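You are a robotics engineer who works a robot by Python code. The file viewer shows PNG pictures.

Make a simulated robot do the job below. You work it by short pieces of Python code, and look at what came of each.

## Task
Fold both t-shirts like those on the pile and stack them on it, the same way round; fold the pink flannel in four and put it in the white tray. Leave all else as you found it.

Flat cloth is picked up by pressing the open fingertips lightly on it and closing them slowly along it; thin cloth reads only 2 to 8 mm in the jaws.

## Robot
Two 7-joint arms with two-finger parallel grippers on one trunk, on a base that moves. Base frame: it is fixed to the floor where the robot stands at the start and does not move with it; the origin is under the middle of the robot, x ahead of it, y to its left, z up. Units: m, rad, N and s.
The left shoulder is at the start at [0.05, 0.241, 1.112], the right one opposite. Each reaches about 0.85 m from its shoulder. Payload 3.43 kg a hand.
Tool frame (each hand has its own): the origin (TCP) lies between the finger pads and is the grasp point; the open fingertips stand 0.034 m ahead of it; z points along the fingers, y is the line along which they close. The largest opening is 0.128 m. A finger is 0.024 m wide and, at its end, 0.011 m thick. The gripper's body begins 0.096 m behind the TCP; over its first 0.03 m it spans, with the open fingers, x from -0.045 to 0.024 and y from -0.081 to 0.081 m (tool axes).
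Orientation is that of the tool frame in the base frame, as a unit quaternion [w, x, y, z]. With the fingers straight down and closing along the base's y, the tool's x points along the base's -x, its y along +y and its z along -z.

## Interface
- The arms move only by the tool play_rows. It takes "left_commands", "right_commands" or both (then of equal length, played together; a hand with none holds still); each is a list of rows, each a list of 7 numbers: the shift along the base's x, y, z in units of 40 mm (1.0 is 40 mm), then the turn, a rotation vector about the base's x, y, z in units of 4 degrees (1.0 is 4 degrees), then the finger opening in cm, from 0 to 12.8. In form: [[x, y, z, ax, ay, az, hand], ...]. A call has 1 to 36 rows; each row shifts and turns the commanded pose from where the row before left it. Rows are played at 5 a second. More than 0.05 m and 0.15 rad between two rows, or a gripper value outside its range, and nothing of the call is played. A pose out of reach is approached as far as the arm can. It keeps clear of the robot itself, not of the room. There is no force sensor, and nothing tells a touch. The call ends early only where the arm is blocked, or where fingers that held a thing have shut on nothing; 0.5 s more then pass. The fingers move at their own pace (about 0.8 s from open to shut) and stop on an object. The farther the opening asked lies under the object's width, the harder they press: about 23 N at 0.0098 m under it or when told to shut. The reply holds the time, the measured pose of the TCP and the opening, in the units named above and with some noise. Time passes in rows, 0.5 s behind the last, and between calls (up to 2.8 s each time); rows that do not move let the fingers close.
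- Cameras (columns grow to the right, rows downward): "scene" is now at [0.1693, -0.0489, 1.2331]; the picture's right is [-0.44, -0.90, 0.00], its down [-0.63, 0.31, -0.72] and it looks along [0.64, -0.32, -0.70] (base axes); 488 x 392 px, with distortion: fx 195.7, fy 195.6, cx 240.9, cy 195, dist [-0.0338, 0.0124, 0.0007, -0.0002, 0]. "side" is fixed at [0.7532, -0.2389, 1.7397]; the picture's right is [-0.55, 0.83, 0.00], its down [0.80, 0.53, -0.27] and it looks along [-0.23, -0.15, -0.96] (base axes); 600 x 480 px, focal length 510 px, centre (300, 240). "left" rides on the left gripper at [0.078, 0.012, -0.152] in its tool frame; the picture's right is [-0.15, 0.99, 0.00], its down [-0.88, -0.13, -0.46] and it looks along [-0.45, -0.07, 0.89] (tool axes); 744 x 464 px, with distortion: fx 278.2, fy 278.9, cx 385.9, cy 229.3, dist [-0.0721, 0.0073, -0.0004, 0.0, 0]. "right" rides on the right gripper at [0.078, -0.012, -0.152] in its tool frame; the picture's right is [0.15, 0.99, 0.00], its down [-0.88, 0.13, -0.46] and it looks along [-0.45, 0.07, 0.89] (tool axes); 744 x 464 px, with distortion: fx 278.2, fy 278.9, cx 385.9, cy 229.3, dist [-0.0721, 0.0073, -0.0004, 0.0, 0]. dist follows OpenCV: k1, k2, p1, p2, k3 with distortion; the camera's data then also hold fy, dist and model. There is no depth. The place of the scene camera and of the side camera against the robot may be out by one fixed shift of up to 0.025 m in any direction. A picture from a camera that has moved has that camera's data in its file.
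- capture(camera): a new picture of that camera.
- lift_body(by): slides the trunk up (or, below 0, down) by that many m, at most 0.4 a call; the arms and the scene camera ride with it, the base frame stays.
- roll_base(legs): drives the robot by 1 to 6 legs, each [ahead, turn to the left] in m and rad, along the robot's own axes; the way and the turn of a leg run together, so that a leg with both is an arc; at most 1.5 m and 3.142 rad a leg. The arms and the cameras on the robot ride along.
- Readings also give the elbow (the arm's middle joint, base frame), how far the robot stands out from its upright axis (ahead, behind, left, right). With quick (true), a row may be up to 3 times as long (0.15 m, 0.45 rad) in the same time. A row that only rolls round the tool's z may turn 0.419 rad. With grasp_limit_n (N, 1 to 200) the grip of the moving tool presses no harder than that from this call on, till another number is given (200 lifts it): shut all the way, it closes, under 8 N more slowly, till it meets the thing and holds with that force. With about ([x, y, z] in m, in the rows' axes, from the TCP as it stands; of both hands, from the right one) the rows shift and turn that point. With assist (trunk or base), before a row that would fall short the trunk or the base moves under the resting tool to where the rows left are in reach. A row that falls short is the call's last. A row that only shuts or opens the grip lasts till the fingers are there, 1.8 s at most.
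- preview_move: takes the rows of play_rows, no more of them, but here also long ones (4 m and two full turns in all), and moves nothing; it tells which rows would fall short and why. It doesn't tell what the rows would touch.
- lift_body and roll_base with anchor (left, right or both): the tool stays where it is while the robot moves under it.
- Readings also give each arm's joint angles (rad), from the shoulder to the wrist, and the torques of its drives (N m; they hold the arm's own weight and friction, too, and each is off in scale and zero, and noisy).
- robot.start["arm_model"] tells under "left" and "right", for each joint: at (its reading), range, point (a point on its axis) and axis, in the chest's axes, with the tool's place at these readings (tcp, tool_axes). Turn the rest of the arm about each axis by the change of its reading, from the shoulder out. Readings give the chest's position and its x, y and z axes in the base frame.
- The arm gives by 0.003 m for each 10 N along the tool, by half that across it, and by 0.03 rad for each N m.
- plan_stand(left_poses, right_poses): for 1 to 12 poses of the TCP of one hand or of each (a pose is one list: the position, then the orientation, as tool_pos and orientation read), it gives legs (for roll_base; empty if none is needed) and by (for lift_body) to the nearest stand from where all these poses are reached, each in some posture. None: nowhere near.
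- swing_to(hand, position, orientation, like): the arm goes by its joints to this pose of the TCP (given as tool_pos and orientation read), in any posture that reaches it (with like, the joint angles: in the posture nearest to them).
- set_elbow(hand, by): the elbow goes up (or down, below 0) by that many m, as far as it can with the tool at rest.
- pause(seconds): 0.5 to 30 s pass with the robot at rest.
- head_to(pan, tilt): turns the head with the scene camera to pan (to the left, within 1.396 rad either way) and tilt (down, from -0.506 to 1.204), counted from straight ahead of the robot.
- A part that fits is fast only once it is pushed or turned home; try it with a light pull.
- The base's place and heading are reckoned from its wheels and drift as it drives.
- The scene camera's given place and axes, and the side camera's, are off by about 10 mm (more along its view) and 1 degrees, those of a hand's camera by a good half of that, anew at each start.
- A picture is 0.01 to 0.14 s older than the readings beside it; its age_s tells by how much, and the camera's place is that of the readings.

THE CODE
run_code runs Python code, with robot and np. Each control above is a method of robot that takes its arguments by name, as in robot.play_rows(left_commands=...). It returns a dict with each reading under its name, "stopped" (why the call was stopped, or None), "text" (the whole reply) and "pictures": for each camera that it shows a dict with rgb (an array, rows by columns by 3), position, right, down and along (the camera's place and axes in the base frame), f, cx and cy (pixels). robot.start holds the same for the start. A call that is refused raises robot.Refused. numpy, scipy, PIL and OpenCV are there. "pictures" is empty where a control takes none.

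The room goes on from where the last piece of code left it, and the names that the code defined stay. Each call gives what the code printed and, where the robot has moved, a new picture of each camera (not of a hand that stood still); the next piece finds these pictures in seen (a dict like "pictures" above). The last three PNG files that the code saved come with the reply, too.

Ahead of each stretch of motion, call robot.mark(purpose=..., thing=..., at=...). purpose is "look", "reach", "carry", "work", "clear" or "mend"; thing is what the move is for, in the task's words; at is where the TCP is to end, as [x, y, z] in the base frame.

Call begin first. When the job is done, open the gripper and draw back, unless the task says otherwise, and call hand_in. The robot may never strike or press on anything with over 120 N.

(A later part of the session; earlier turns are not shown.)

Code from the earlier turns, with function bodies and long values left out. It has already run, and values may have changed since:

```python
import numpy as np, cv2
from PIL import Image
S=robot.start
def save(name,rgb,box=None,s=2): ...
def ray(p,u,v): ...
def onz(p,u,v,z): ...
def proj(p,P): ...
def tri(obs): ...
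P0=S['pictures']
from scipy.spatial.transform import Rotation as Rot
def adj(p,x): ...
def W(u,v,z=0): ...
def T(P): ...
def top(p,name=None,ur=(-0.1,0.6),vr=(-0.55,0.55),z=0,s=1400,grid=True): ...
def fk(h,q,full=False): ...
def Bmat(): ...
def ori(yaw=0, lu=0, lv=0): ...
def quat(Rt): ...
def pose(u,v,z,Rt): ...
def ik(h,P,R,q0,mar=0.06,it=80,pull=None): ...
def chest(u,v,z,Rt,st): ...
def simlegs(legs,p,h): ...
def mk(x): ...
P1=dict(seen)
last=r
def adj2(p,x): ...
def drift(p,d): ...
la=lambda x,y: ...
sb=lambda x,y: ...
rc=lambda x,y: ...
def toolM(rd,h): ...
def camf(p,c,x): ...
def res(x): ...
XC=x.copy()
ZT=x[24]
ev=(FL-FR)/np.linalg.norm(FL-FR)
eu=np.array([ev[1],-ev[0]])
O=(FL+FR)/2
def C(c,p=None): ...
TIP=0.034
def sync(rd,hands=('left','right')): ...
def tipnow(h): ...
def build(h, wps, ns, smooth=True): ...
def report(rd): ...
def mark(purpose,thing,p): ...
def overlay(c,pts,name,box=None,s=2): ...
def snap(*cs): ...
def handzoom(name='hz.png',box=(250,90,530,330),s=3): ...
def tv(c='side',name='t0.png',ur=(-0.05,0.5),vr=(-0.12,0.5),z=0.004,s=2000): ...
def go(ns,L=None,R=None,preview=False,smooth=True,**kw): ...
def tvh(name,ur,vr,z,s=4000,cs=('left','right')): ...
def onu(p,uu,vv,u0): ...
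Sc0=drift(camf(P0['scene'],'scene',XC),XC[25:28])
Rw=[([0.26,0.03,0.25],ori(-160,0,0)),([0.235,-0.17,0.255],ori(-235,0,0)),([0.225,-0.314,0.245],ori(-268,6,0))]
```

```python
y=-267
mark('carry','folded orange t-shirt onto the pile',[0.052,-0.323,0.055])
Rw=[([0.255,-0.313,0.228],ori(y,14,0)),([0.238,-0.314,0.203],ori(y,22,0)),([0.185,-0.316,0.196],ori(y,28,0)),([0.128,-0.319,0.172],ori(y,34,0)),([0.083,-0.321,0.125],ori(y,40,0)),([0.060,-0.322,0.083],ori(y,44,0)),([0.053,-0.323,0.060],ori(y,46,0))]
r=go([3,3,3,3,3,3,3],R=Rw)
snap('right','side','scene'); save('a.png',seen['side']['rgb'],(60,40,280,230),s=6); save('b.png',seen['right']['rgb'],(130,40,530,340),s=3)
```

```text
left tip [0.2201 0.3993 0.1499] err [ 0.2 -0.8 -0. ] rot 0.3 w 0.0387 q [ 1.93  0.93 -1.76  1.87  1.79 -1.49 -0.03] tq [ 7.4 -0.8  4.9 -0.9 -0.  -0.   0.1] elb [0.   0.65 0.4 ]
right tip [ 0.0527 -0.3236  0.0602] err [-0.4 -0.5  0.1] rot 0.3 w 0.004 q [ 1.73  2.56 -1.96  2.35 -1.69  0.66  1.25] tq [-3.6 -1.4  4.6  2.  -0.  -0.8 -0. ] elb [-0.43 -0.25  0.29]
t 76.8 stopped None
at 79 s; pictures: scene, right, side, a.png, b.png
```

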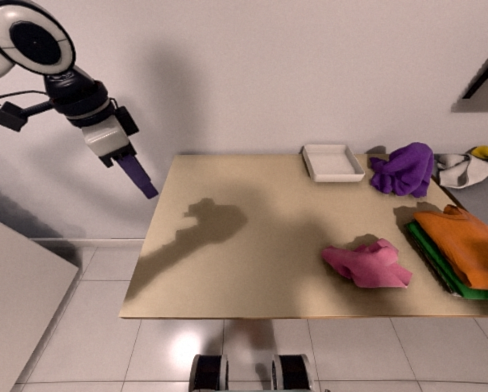

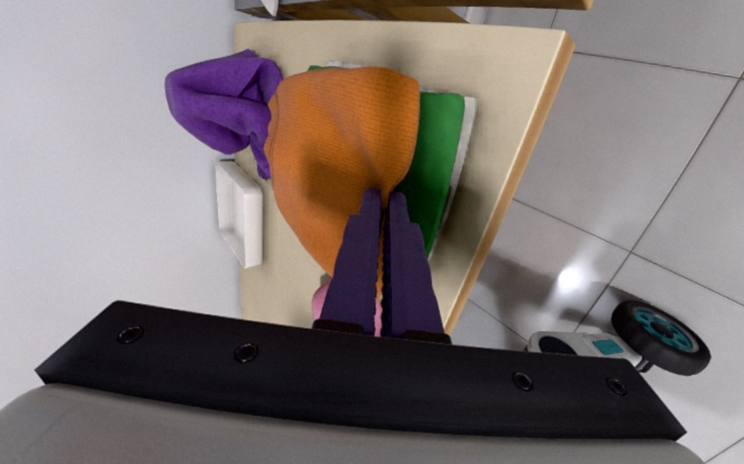

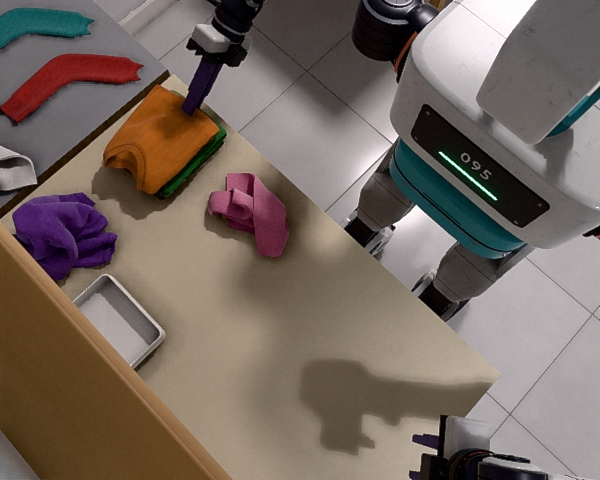

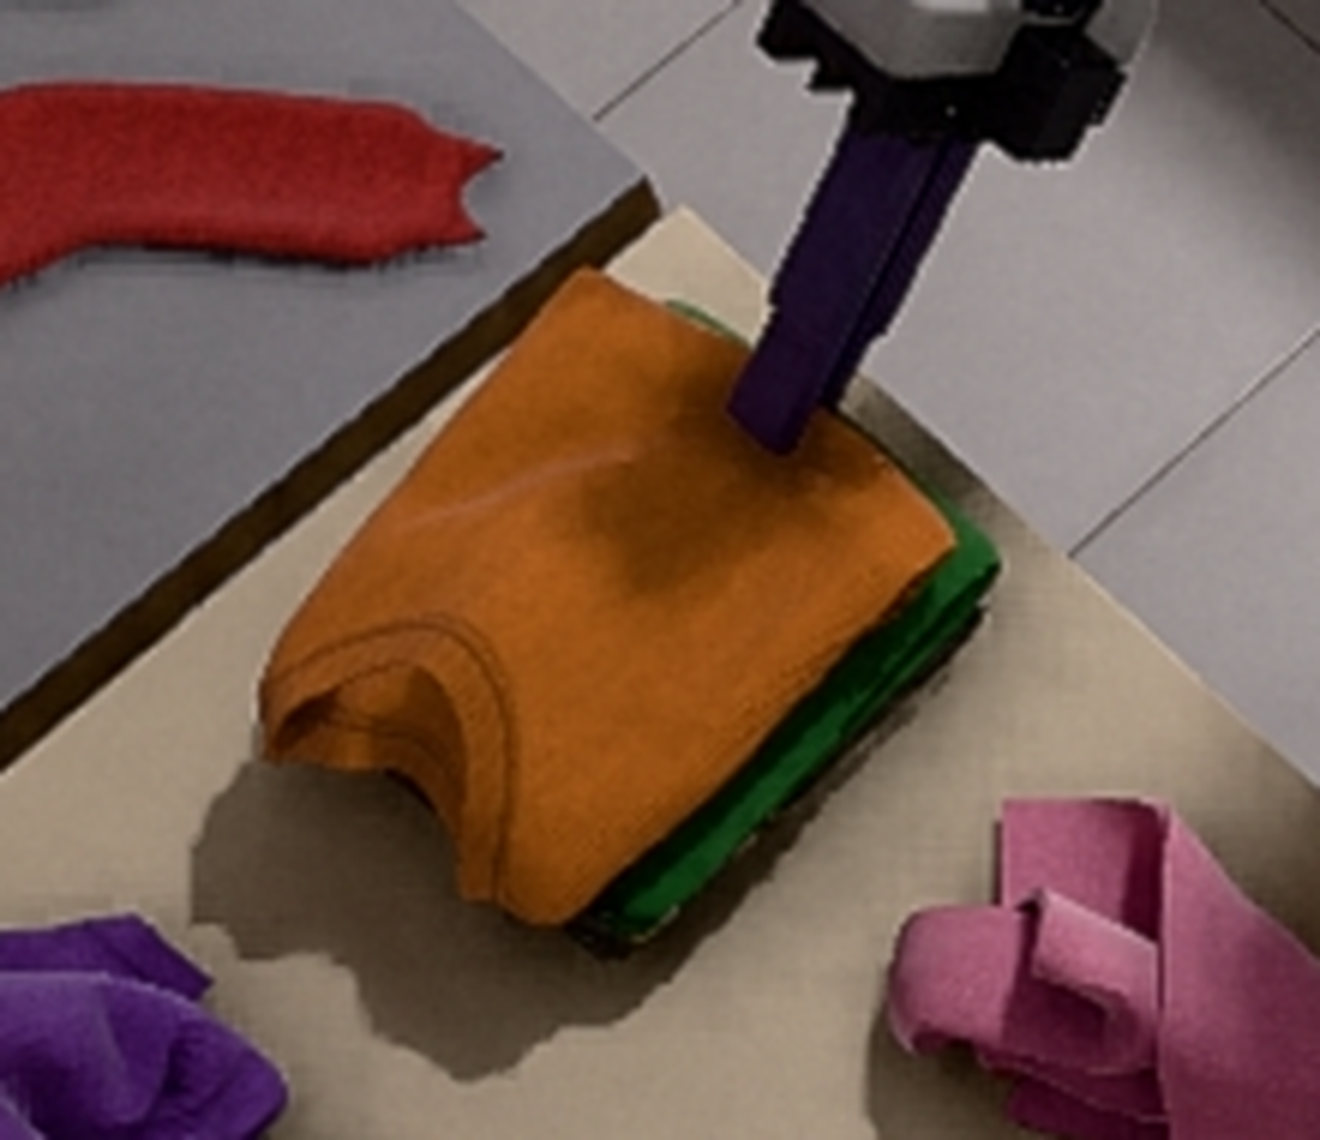

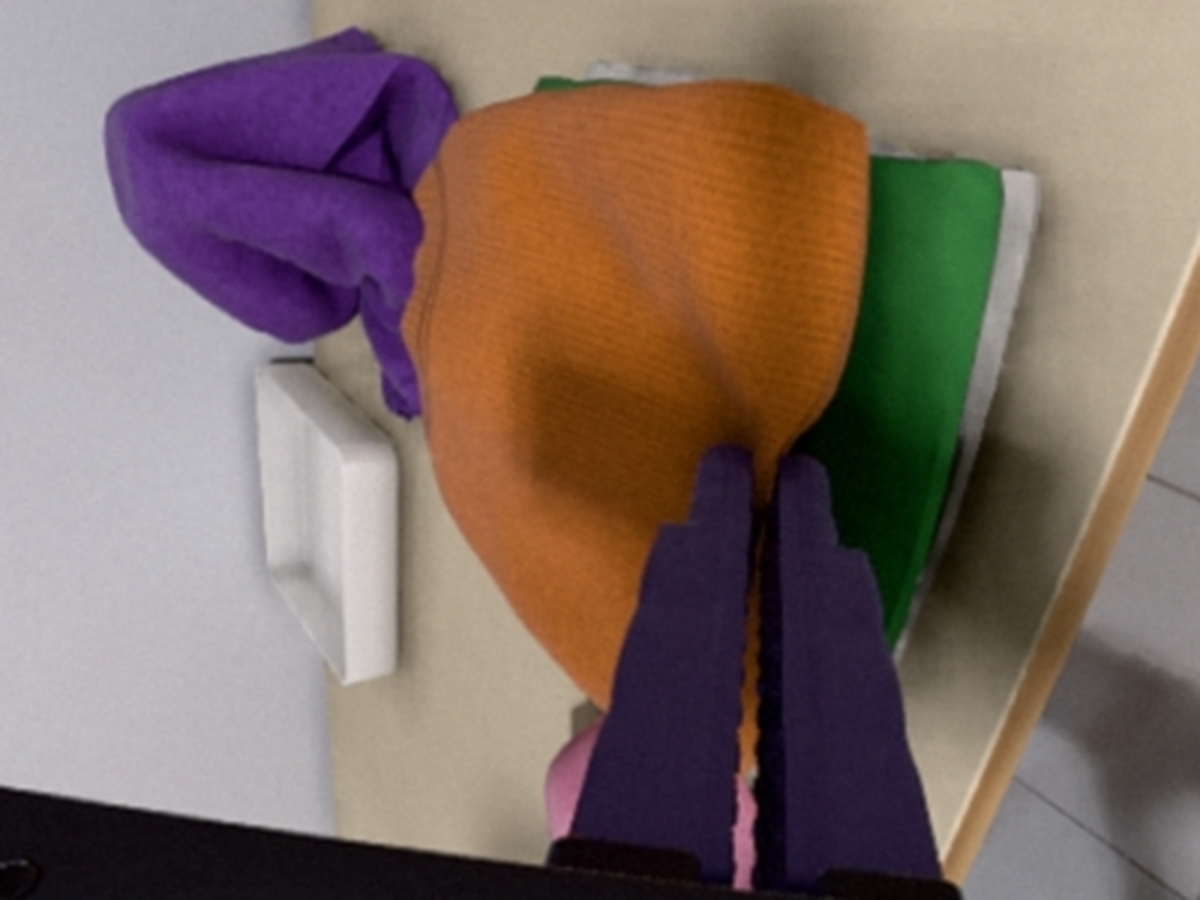

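```python
save('a.png',seen['scene']['rgb'],(388,185,488,310),s=9)
top(C('side'),'t0.png',(-0.02,0.32),(-0.48,-0.15),0.06,3000)
```

```text
at 79 s; pictures: a.png, t0.png
```

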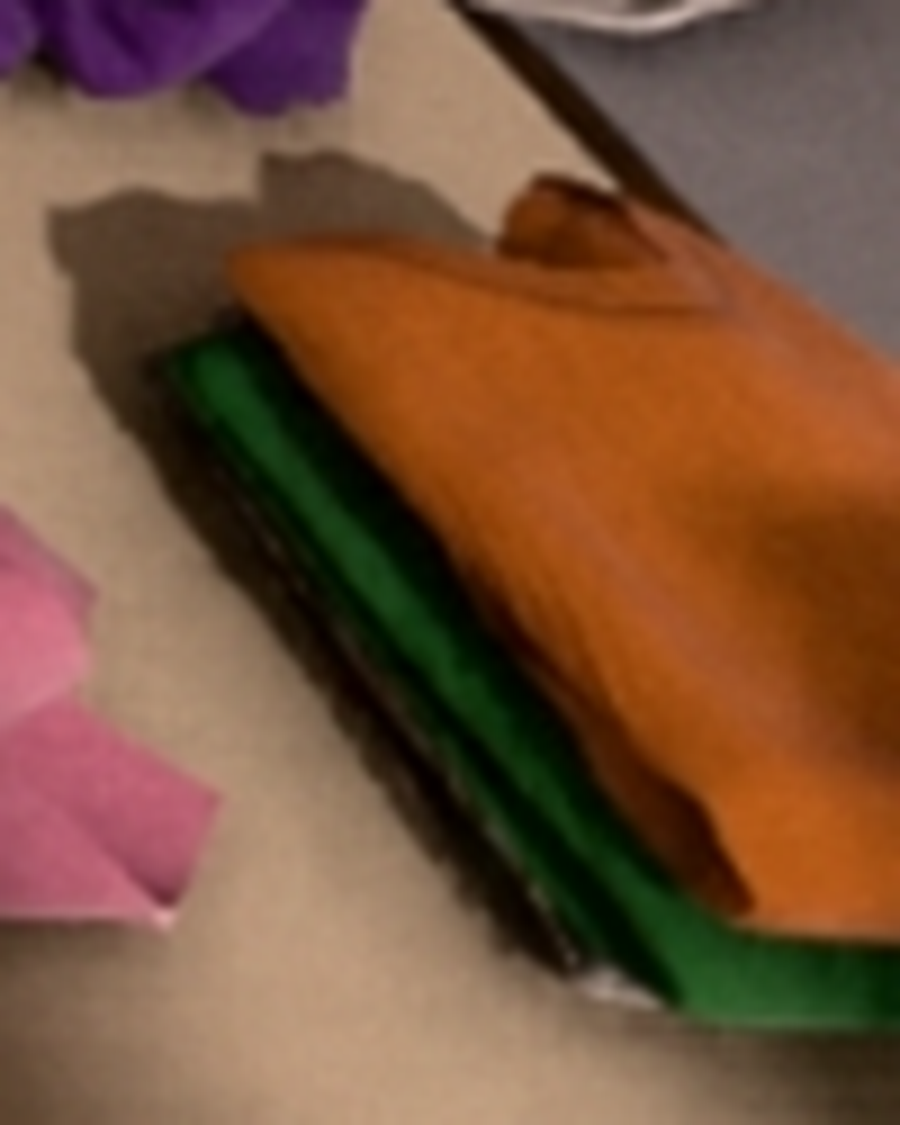

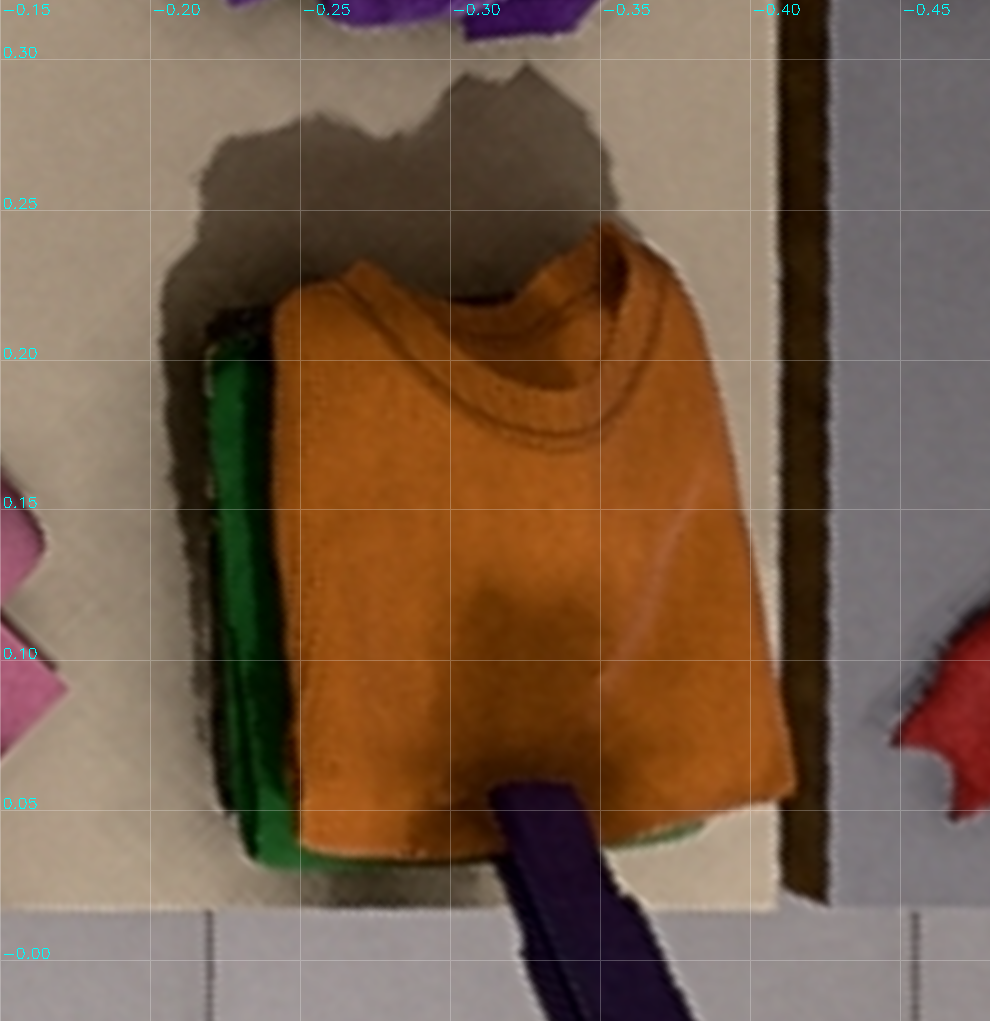

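```python
sa=lambda x,y:(60+x/6-.5,40+y/6-.5); sc9=lambda x,y:(388+x/9-.5,185+y/9-.5); rb=lambda x,y:(130+x/3-.5,40+y/3-.5)
for n,o in [('shoulder L',[(C('side'),*sa(548,922)),(C('scene'),*sc9(230,262))]),('collar R',[(C('side'),*sa(272,755)),(C('scene'),*sc9(535,180))]),('fold L',[(C('side'),*sa(955,540)),(C('scene'),*sc9(752,905))]),('fold R',[(C('side'),*sa(583,268)),(C('right'),*rb(800,92))]),('neck',[(C('side'),*sa(430,670)),(C('scene'),*sc9(640,268))])]:
    X,e=tri(o); print(n,T(X).round(3),e)
```

```text
shoulder L [ 0.219 -0.253  0.044] [0.0005, 0.0005]
collar R [ 0.245 -0.357  0.049] [0.0013, 0.0013]
fold L [ 0.039 -0.25   0.06 ] [0.001, 0.001]
fold R [ 0.059 -0.406  0.07 ] [0.0016, 0.0016]
neck [ 0.192 -0.326  0.078] [0.0019, 0.0019]
at 79 s; pictures: none, as the robot has not moved
```

```python
def tp(u,v,z,Rt):  # fingertip pose -> TCP pose list
    p=np.array([u,v,z])-TIP*Rt[:,2]; return pose(*p,Rt)
Lt=[(0.055,-0.262,0.06,ori(-87,40,-22)),(0.13,-0.258,0.17,ori(-87,32,-15)),(0.25,-0.25,0.225,ori(-87,20,-15))]
Rt_=[(0.055,-0.323,0.06,ori(-267,46,0)),(0.06,-0.388,0.06,ori(-267,40,0)),(0.25,-0.378,0.225,ori(-267,20,0))]
r=robot.plan_stand(left_poses=[tp(*a) for a in Lt],right_poses=[tp(*a) for a in Rt_]); print(r['text'])
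for st in [(-0.237,0.172,-45,1.112),(-0.237,0.172,-60,1.112),(-0.22,0.12,-45,1.112),(-0.25,0.05,-35,1.112),(-0.25,0.0,-30,1.112)]:
    print(st)
    for h,lst in(('left',Lt),('right',Rt_)):
        q=last[h+'_joint angles']
        for u,v,z,Rm in lst:
            p=np.array([u,v,z])-TIP*Rm[:,2]; P,R=chest(*p,Rm,st); q,e=ik(h,P,R,q); print('  ',h,round(e,3),q.round(2),'wrist',(P-0.236*R[:,2]).round(2))
```

```text
legs: [[0.0, 1.326], [-0.3092, 0.0], [0.0, -1.588]]
by: 0.1
(-0.237, 0.172, -45, 1.112)
   left 0.0 [ 1.73 -0.34 -2.    1.41  1.08 -1.51  1.12] wrist [ 0.33 -0.15 -0.09]
   left 0.0 [ 1.91 -0.1  -1.8   1.34  1.35 -1.52  0.71] wrist [ 0.42 -0.1   0.05]
   left 0.0 [ 1.91  0.14 -1.69  1.1   1.52 -1.46  0.23] wrist [0.53 0.03 0.13]
   right 0.0 [ 2.01  0.86 -2.44  1.93 -1.92  0.2   2.06] wrist [ 0.42 -0.28 -0.09]
   right 0.0 [ 1.92  0.84 -2.3   1.65 -1.17  0.41  1.27] wrist [ 0.48 -0.31 -0.07]
   right 0.03 [ 1.78 -0.23 -2.07  0.09 -0.83  1.47  0.93] wrist [ 0.67 -0.11  0.14]
(-0.237, 0.172, -60, 1.112)
   left 0.0 [ 1.74 -0.05 -2.01  1.66  1.09 -1.63  1.3 ] wrist [ 0.36 -0.06 -0.09]
   left 0.0 [ 1.94  0.24 -1.84  1.64  1.35 -1.61  0.9 ] wrist [0.43 0.01 0.05]
   left 0.0 [ 1.99  0.55 -1.77  1.47  1.5  -1.52  0.42] wrist [0.5  0.17 0.13]
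   right 0.007 [ 1.99  0.34 -2.51  1.67 -2.61 -0.07  2.94] wrist [ 0.48 -0.16 -0.09]
   right 0.052 [ 1.91  0.35 -2.51  1.48 -2.68 -0.16  2.94] wrist [ 0.55 -0.17 -0.07]
   right 0.214 [ 2.18 -0.09 -2.51  1.39 -2.19  0.02  2.94] wrist [0.67 0.07 0.14]
(-0.22, 0.12, -45, 1.112)
   left 0.0 [ 1.76 -0.29 -1.98  1.65  1.09 -1.6   1.28] wrist [ 0.28 -0.13 -0.09]
   left 0.0 [ 1.94  0.   -1.77  1.62  1.36 -1.58  0.87] wrist [ 0.37 -0.07  0.05]
   left 0.0 [ 1.95  0.3  -1.68  1.42  1.51 -1.49  0.38] wrist [0.48 0.05 0.13]
   right 0.0 [ 1.94  0.94 -2.34  2.12 -2.32  0.37  2.41] wrist [ 0.37 -0.26 -0.09]
   right 0.0 [ 2.08  0.81 -2.49  1.88 -1.48  0.29  1.68] wrist [ 0.43 -0.28 -0.07]
   right 0.0 [ 1.91 -0.1  -2.06  0.37 -0.85  1.38  1.16] wrist [ 0.62 -0.09  0.14]
(-0.25, 0.05, -35, 1.112)
   left 0.0 [ 1.76 -0.25 -1.97  1.85  1.   -1.6   1.29] wrist [ 0.24 -0.1  -0.09]
   left 0.0 [ 1.95  0.04 -1.74  1.77  1.33 -1.54  0.82] wrist [ 0.33 -0.06  0.05]
   left 0.0 [ 1.94  0.3  -1.65  1.47  1.52 -1.45  0.27] wrist [0.47 0.04 0.13]
   right 0.0 [ 1.94  1.01 -2.35  2.36 -2.67  0.65  2.85] wrist [ 0.3  -0.24 -0.09]
   right 0.0 [ 2.14  0.98 -2.51  2.16 -2.18  0.46  2.43] wrist [ 0.36 -0.28 -0.07]
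   right 0.0 [ 2.09  0.16 -2.14  0.94 -0.89  1.18  1.52] wrist [ 0.58 -0.12  0.14]
(-0.25, 0.0, -30, 1.112)
   left 0.0 [ 1.76 -0.24 -1.96  2.    0.96 -1.64  1.33] wrist [ 0.2  -0.08 -0.09]
   left 0.0 [ 1.95  0.08 -1.71  1.9   1.31 -1.55  0.84] wrist [ 0.3  -0.05  0.05]
   left 0.0 [ 1.94  0.33 -1.63  1.57  1.53 -1.45  0.26] wrist [0.44 0.05 0.13]
   right 0.016 [ 1.82  1.01 -2.26  2.45 -2.74  0.83  2.94] wrist [ 0.26 -0.22 -0.09]
   right 0.0 [ 2.06  1.1  -2.41  2.35 -2.38  0.67  2.62] wrist [ 0.31 -0.27 -0.07]
   right 0.0 [ 2.14  0.29 -2.09  1.2  -1.02  1.15  1.75] wrist [ 0.54 -0.12  0.14]
at 83 s; pictures: scene, side
```

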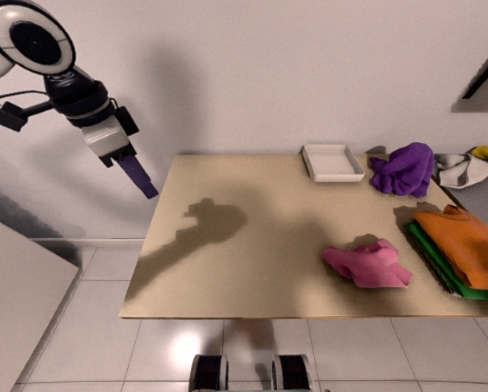

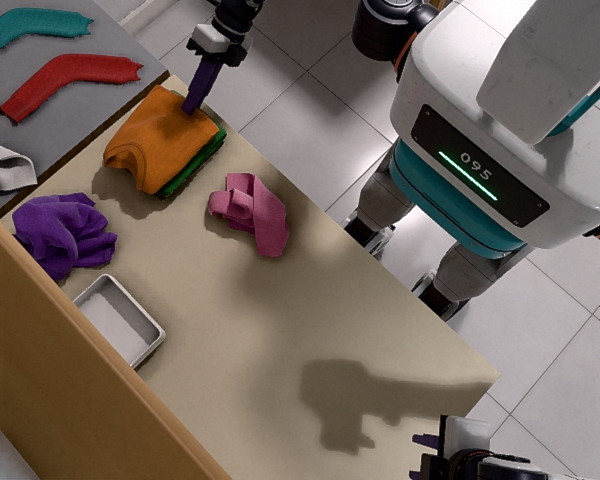

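```python
a=np.asarray(Image.fromarray(np.asarray(P0['side']['rgb']).astype(np.uint8)).crop((470,10,600,170)).resize((780,960),Image.LANCZOS))
b=np.asarray(Image.fromarray(np.asarray(seen['side']['rgb']).astype(np.uint8)).crop((370,110,540,270)).resize((1020,960),Image.LANCZOS))
Image.fromarray(np.hstack([a,b])).save('a.png')
```

```text
at 83 s; pictures: a.png
```

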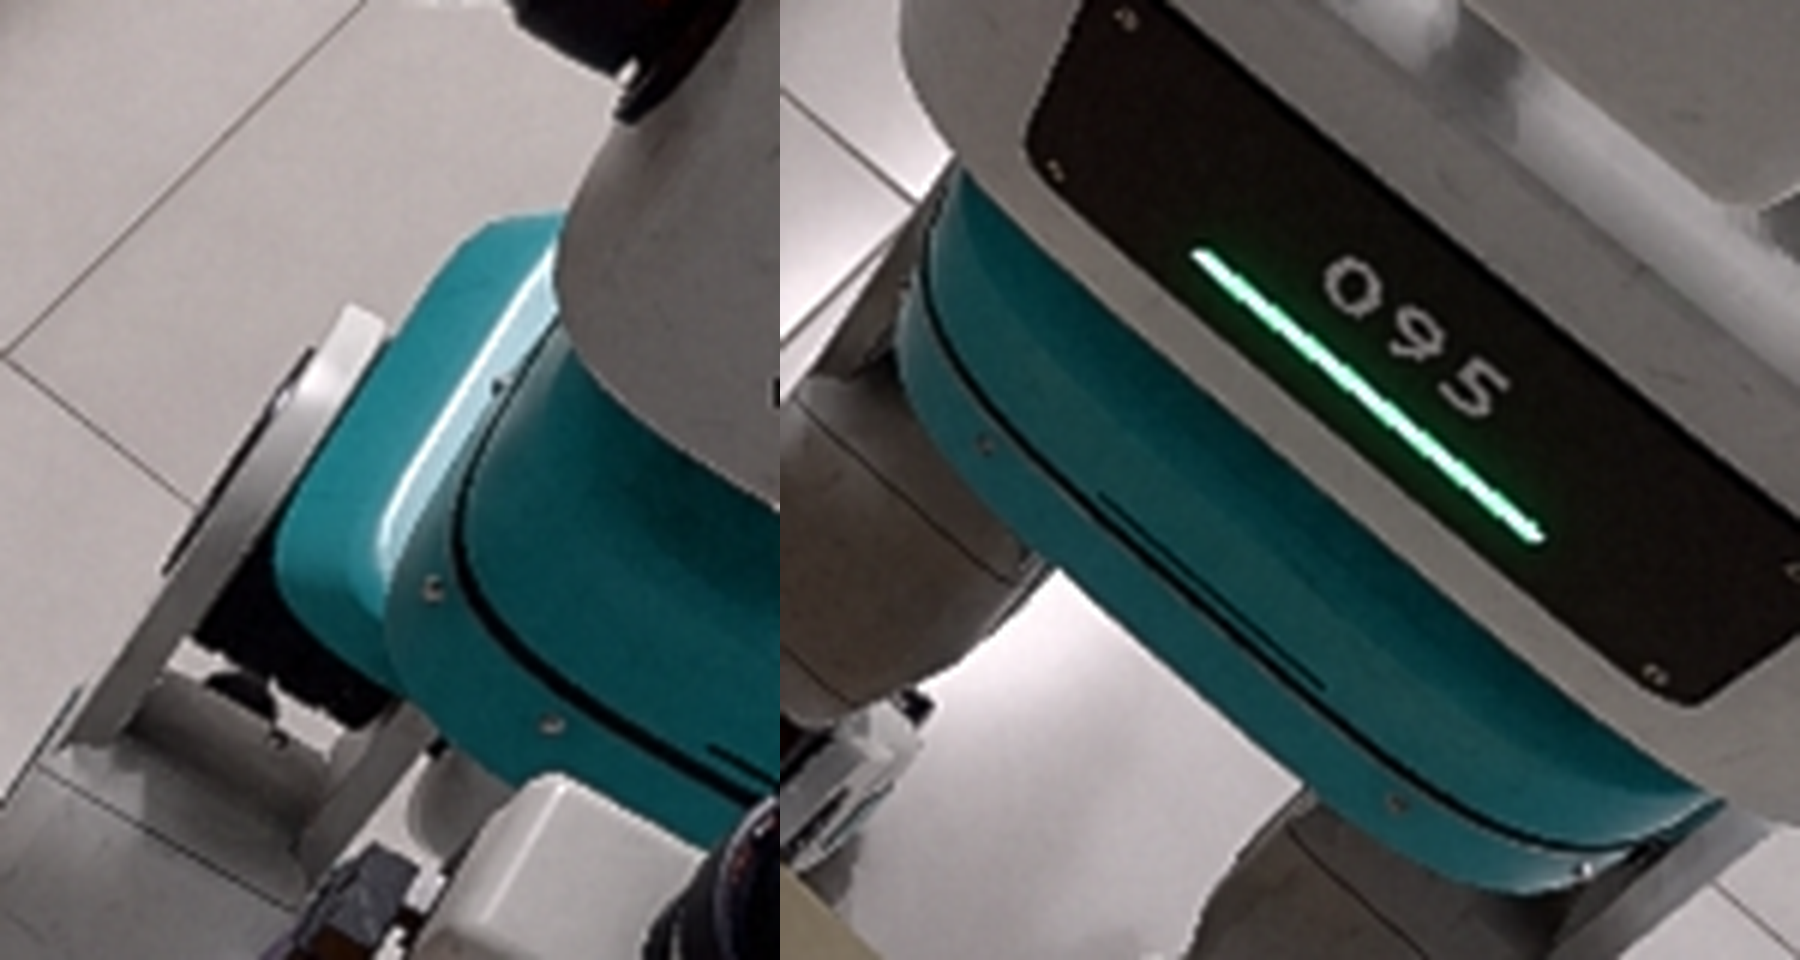

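```python
def inbody(p,rd):
    cp=np.array(rd['chest position']); A=np.array(rd['chest axes']); q=dict(p)
    q['position']=A@(np.array(p['position'])-np.r_[cp[:2],0])
    for k in('right','down','along'): q[k]=A@np.array(p[k])
    return q
s0=inbody(camf(P0['side'],'side',XC),S); s1=inbody(C('side'),last)
for n,a,b in [('screw front R',(552,723),(987,443)),('screw corner R',(434,588),(905,285))]:
    print(n,tri([(s0,470+a[0]/6,10+a[1]/6),(s1,370+(b[0]-780)/6,110+b[1]/6)]))
for z in(0.75,0.8,0.85,0.9): print(z,onz(s0,470+275/6,10+570/6,z).round(3),onz(s1,370+(1500-780)/6,110+893/6,z).round(3))
```

```text
screw front R (array([ 0.1371, -0.0774,  0.9066]), [0.0004, 0.0004])
screw corner R (array([ 0.117 , -0.1278,  0.9085]), [0.0005, 0.0005])
0.75 [ 0.019 -0.161  0.75 ] [0.07  0.132 0.75 ]
0.8 [ 0.056 -0.164  0.8  ] [0.092 0.127 0.8  ]
0.85 [ 0.094 -0.167  0.85 ] [0.114 0.121 0.85 ]
0.9 [ 0.132 -0.171  0.9  ] [0.136 0.116 0.9  ]
at 83 s; pictures: none, as the robot has not moved
```

```python
mark('mend','folded orange t-shirt: turn to bring both hands to the pile',[0.053,-0.323,0.06])
r=robot.roll_base(legs=[[0.0,-0.48],[0.02,-0.24]],anchor='right'); last=r; print(r['text']); sync(r); report(r)
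print('base',T(r['chest position']))
```

```text
time_s: 91.1
left_tool_pos: [0.7345, -0.4022, 0.9604]
left_orientation: [0.045, 0.81, 0.584, -0.039]
left_width: 0.0387
left_joint angles: [1.913, 0.934, -1.737, 1.88, 1.773, -1.496, -0.03]
left_joint torques: [7.51, -0.3, 5.52, -1.27, 0.02, -0.09, 0.08]
left_elbow: [0.804, -0.081, 1.177]
right_tool_pos: [0.4237, -0.7014, 0.8601]
right_orientation: [0.238, -0.599, 0.698, -0.311]
right_width: 0.004
right_joint angles: [1.859, 1.131, -2.227, 2.063, -2.012, 0.394, 1.983]
right_joint torques: [8.44, -2.4, 5.44, 0.35, -0.28, -0.8, -0.04]
right_elbow: [-0.018, -0.641, 1.143]
trunk travel left (down, up): [-0.284, 0.117]
robot x, y, heading: [0.2748, -0.1833, -0.93]
stands out: [0.54, 0.28, 0.54, 0.59]
chest position: [0.2776, -0.1771, 1.113]
chest axes: [[0.6006, -0.7995, 0.0001], [0.7995, 0.6006, -0.0001], [0.0, 0.0001, 1.0]]
head pan, tilt: [-0.002, 0.852]
left tip [0.2713 0.0252 0.1501] err [0. 0. 0.] rot 0.0 w 0.0387 q [ 1.91  0.93 -1.74  1.88  1.77 -1.5  -0.03] tq [ 7.5 -0.3  5.5 -1.3  0.  -0.1  0.1] elb [0.28 0.36 0.4 ]
right tip [ 0.0488 -0.3251  0.06  ] err [0. 0. 0.] rot 0.0 w 0.004 q [ 1.86  1.13 -2.23  2.06 -2.01  0.39  1.98] tq [ 8.4 -2.4  5.4  0.4 -0.3 -0.8 -0. ] elb [-0.42 -0.35  0.37]
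t 91.1 stopped None
base [-0.2211775   0.16102285  0.33650306]
at 91 s; pictures: scene, right, left, side
```

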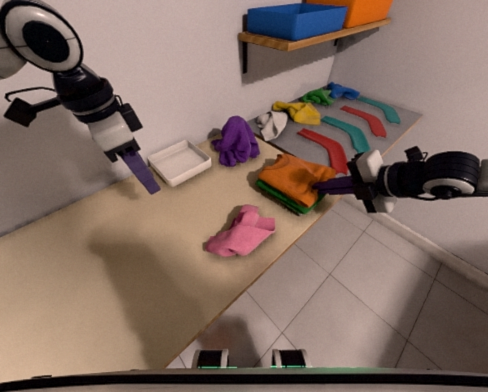

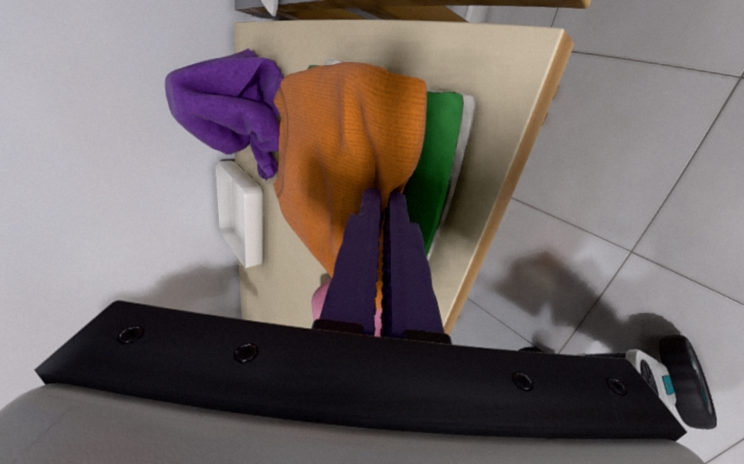

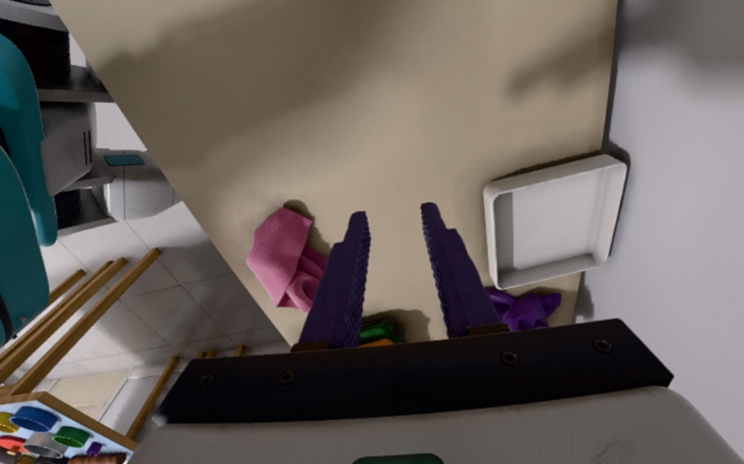

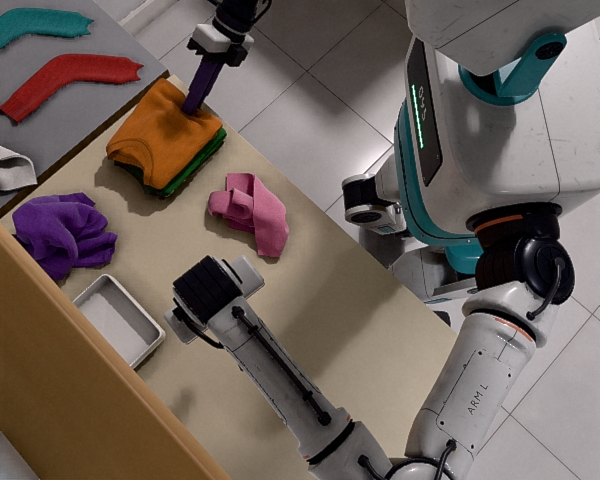

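```python
def to_table(p):
    B=Bmat(); q=dict(p); q['position']=B.T@(np.array(p['position'])-np.r_[O,ZT])
    for k in('right','down','along'): q[k]=B.T@np.array(p[k])
    return q
def from_table(p):
    B=Bmat(); q=dict(p); q['position']=B@np.array(p['position'])+np.r_[O,ZT]
    for k in('right','down','along'): q[k]=B@np.array(p[k])
    return q
SDT=to_table(drift(camf(P0['side'],'side',XC),XC[25:28]))
def C(c,p=None):
    p=p if p is not None else seen[c]
    if c=='side':
        q=from_table(SDT); q['rgb']=p['rgb']; return q
    return camf(p,c,XC)
def edgepts(p,A,B,n=60,w=7):
    # image points of the strongest edge near the projected table-frame segment A-B
    g=cv2.GaussianBlur(np.asarray(p['rgb']).astype(np.float32),(0,0),0.8); warm=g[...,0]-g[...,2]; lum=g.mean(2)
    out=[]
    for t in np.linspace(0,1,n):
        X=np.array(A)*(1-t)+np.array(B)*t; X2=X+(np.array(B)-np.array(A))*0.01
        if (W(*X)-p['position'])@p['along']<0.05: continue
        a,b=proj(p,[W(*X),W(*X2)])
        if not(10<a[0]<g.shape[1]-10 and 10<a[1]<g.shape[0]-10): continue
        d=(b-a)/np.linalg.norm(b-a); nn=np.array([-d[1],d[0]]); s=np.arange(-w,w+.01,0.25)
        pts=(a+s[:,None]*nn).astype(np.float32); prof=cv2.remap(lum,pts[None,:,0],pts[None,:,1],cv2.INTER_LINEAR)[0]
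        gr=np.abs(np.gradient(prof)); k=gr.argmax()
        if gr[k]>1.5 and 2<k<len(s)-3: out.append(pts[k])
    return np.array(out)
def drawtable(c,name,s=2):
    p=C(c); im=cv2.resize(np.asarray(p['rgb']).astype(np.uint8),None,fx=s,fy=s,interpolation=cv2.INTER_CUBIC)
    cs=[(0,0.449),(0,-0.449),(0.53,-0.449),(0.53,0.449),(0,0.449)]
    for a,b in zip(cs,cs[1:]):
        for t in np.linspace(0,1,50):
            X=W(a[0]*(1-t)+b[0]*t,a[1]*(1-t)+b[1]*t,0.002); d=X-p['position']
            if d@p['along']>0.35*np.linalg.norm(d):
                uv=(proj(p,X)[0]+0.5)*s; cv2.circle(im,(int(uv[0]),int(uv[1])),1,(255,0,0),-1)
    Image.fromarray(im).save(name)
drawtable('right','a.png'); drawtable('scene','b.png',3); drawtable('left','c.png')
print(np.degrees(Rot.from_matrix(tipnow('right')[1]@ori(-267,46,0).T).as_rotvec()))
```

```text
[-0.15142653 -0.12492266 -0.5604503 ]
at 91 s; pictures: a.png, b.png, c.png
```

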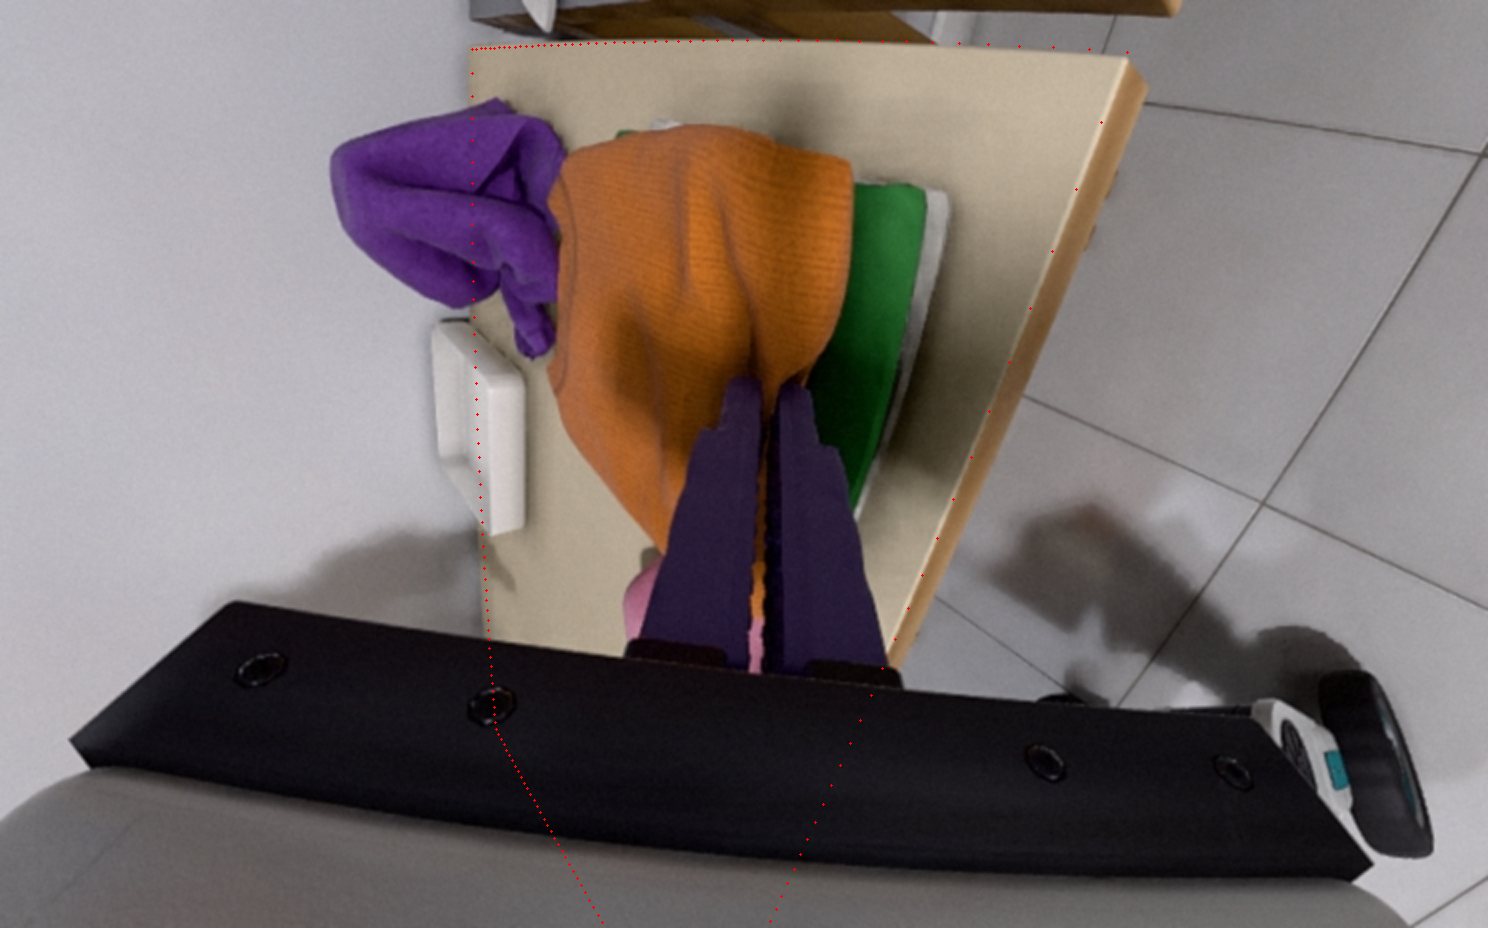

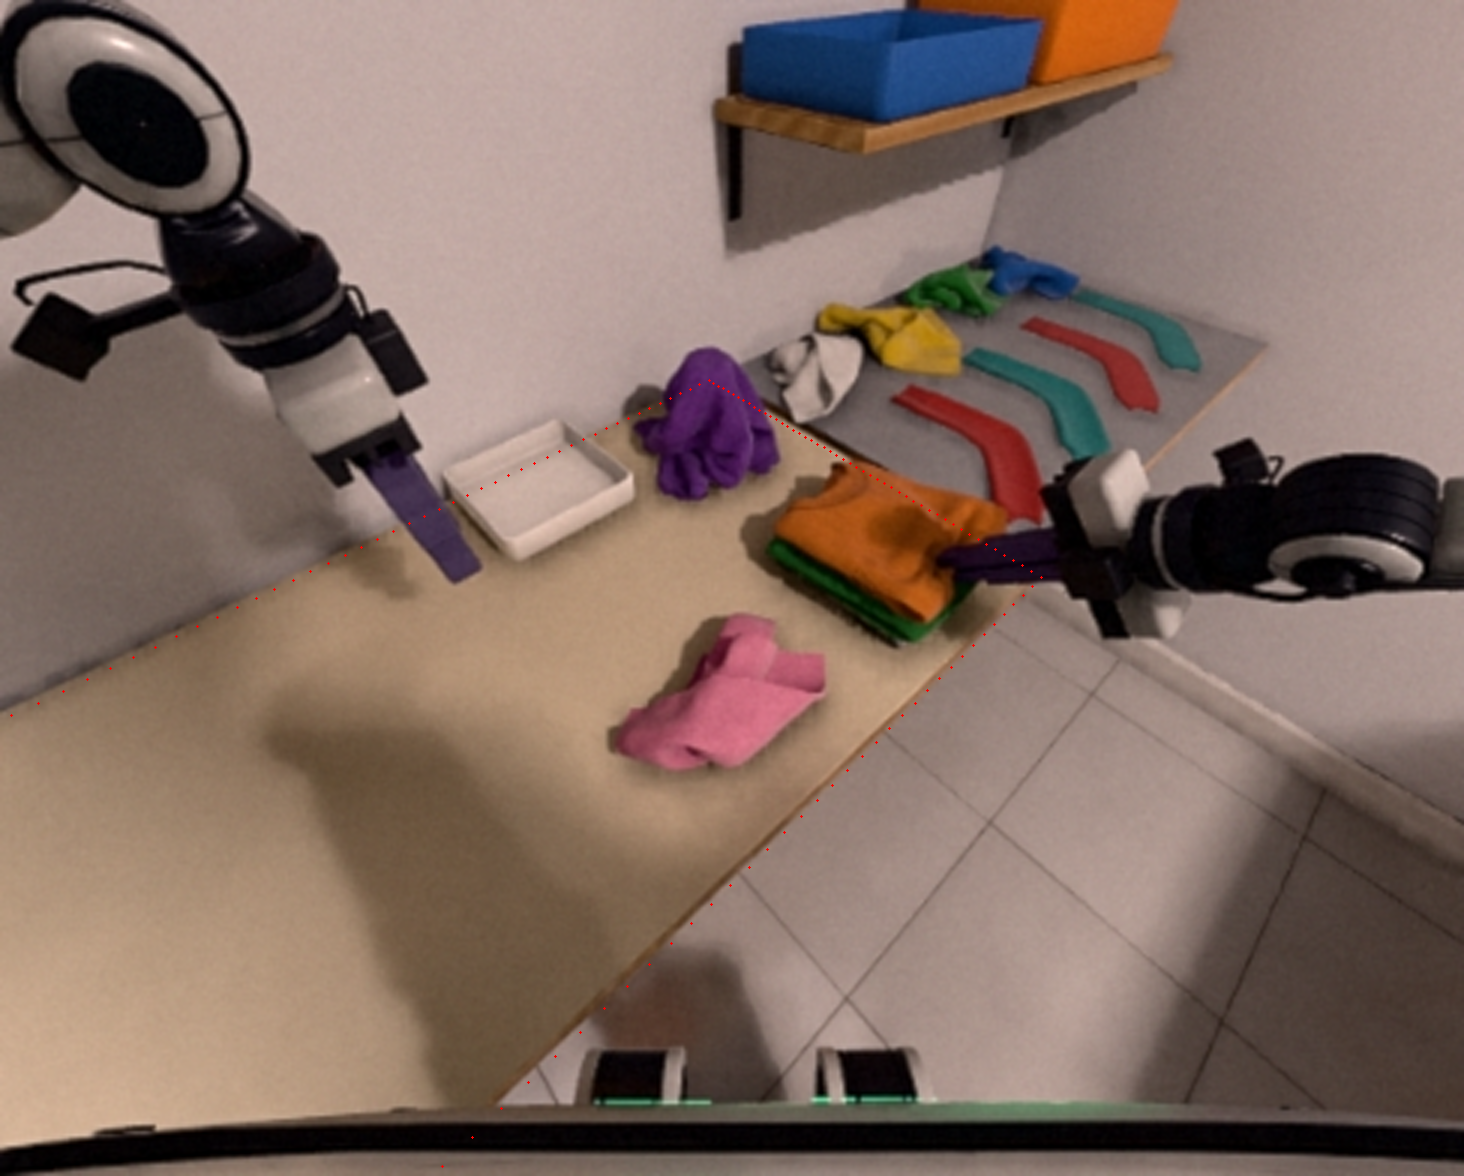

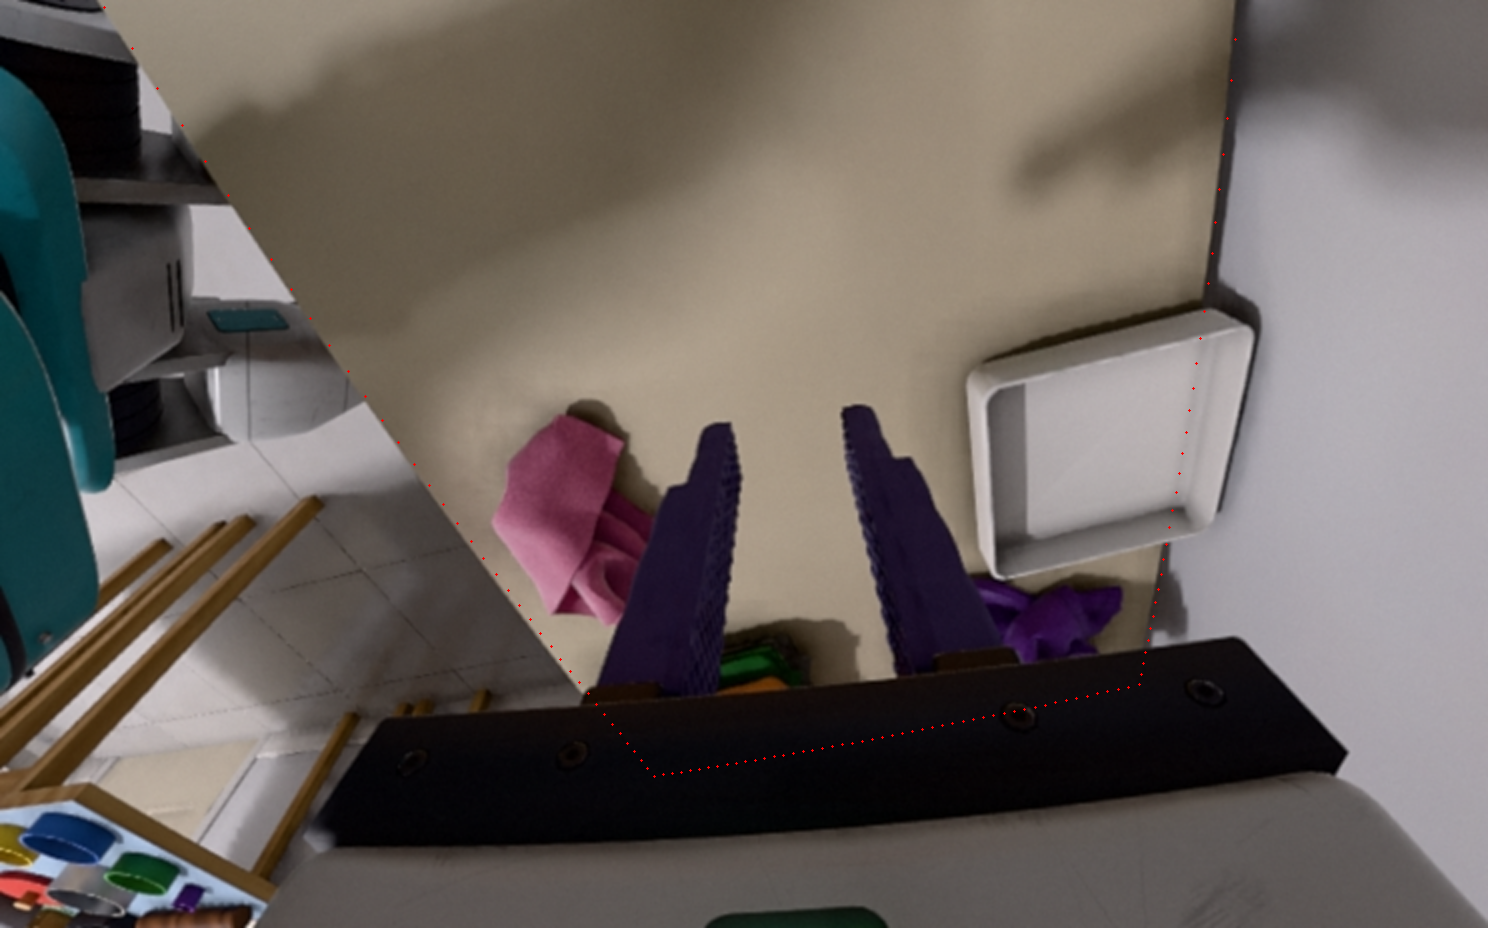

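```python
O=O+0.002*eu+0.001*ev
top(C('side'),'t0.png',(-0.02,0.32),(-0.48,-0.15),0.055,3000)
save('a.png',seen['scene']['rgb'],(240,135,360,230),s=9)
```

```text
at 91 s; pictures: t0.png, a.png
```

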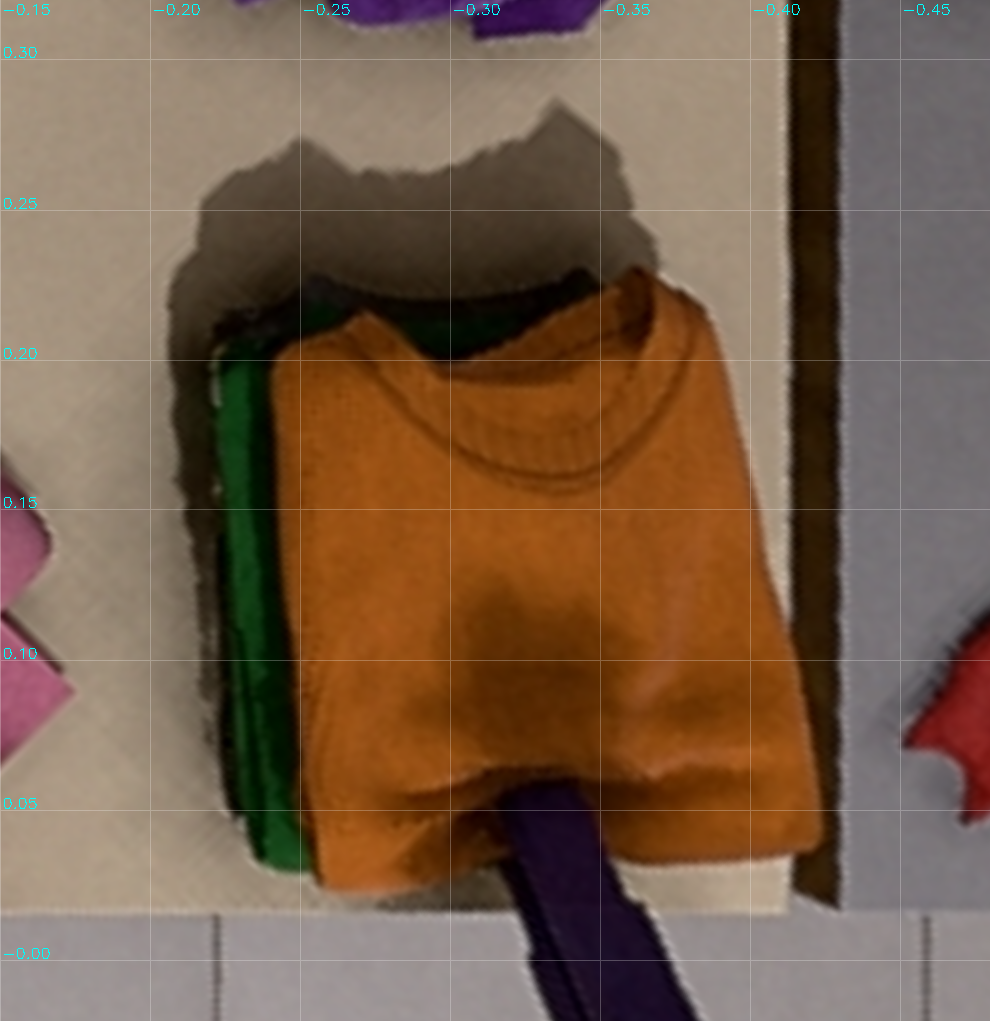

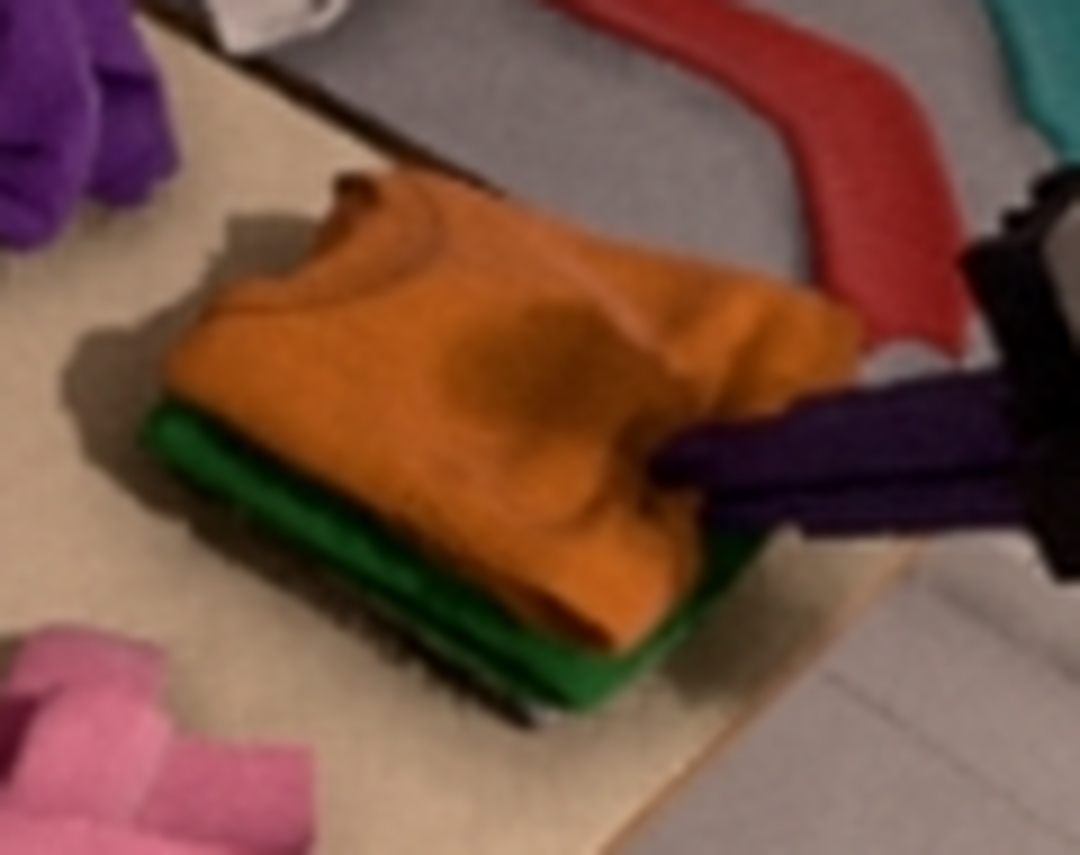

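```python
mark('mend','folded orange t-shirt: free its fold corners',[-0.025,-0.385,0.08])
y=-268
Rw=[([0.010,-0.320,0.053],ori(y,44,0)),([0.008,-0.320,0.052],None,0.035),([-0.022,-0.328,0.078],ori(y,42,0),0.05),([-0.024,-0.385,0.078],ori(y,38,0),0.054)]
Lw=[([0.21,-0.04,0.155],ori(-94,10,-8)),([0.14,-0.10,0.15],ori(-92,17,-13),0.05),([0.07,-0.16,0.13],ori(-90,24,-19),0.054),([-0.018,-0.238,0.08],ori(-88,33,-24),0.054)]
r=go([4,3,3,5],L=Lw,R=Rw)
snap('left','right','side'); top(C('side'),'t0.png',(-0.06,0.28),(-0.48,-0.15),0.048,3000); handzoom(box=(170,40,600,360),s=2)
```

```text
Traceback (most recent call last):
  File "code41", line 6, in <module>
    r=go([4,3,3,5],L=Lw,R=Rw)
  File "code18", line 13, in go
    if 'every row is in reach' not in t and not kw.pop('force',False): raise RuntimeError('NOT MOVED: '+t)
                                                                       ^^^^^^^^^^^^^^^^^^^^^^^^^^^^^^^^^^^
RuntimeError: NOT MOVED: left hand would fall short: row 15 (row 15: the arm would meet the robot's body; short by 0.024 m and 0.035 rad; no clear posture reaches the last pose from here; it does with the tool turned by [0.07, 0.227, -0.105] rad about the base axes; with assist the robot looks for a place from which the rows are in reach)
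at 92 s; pictures: scene, side
```

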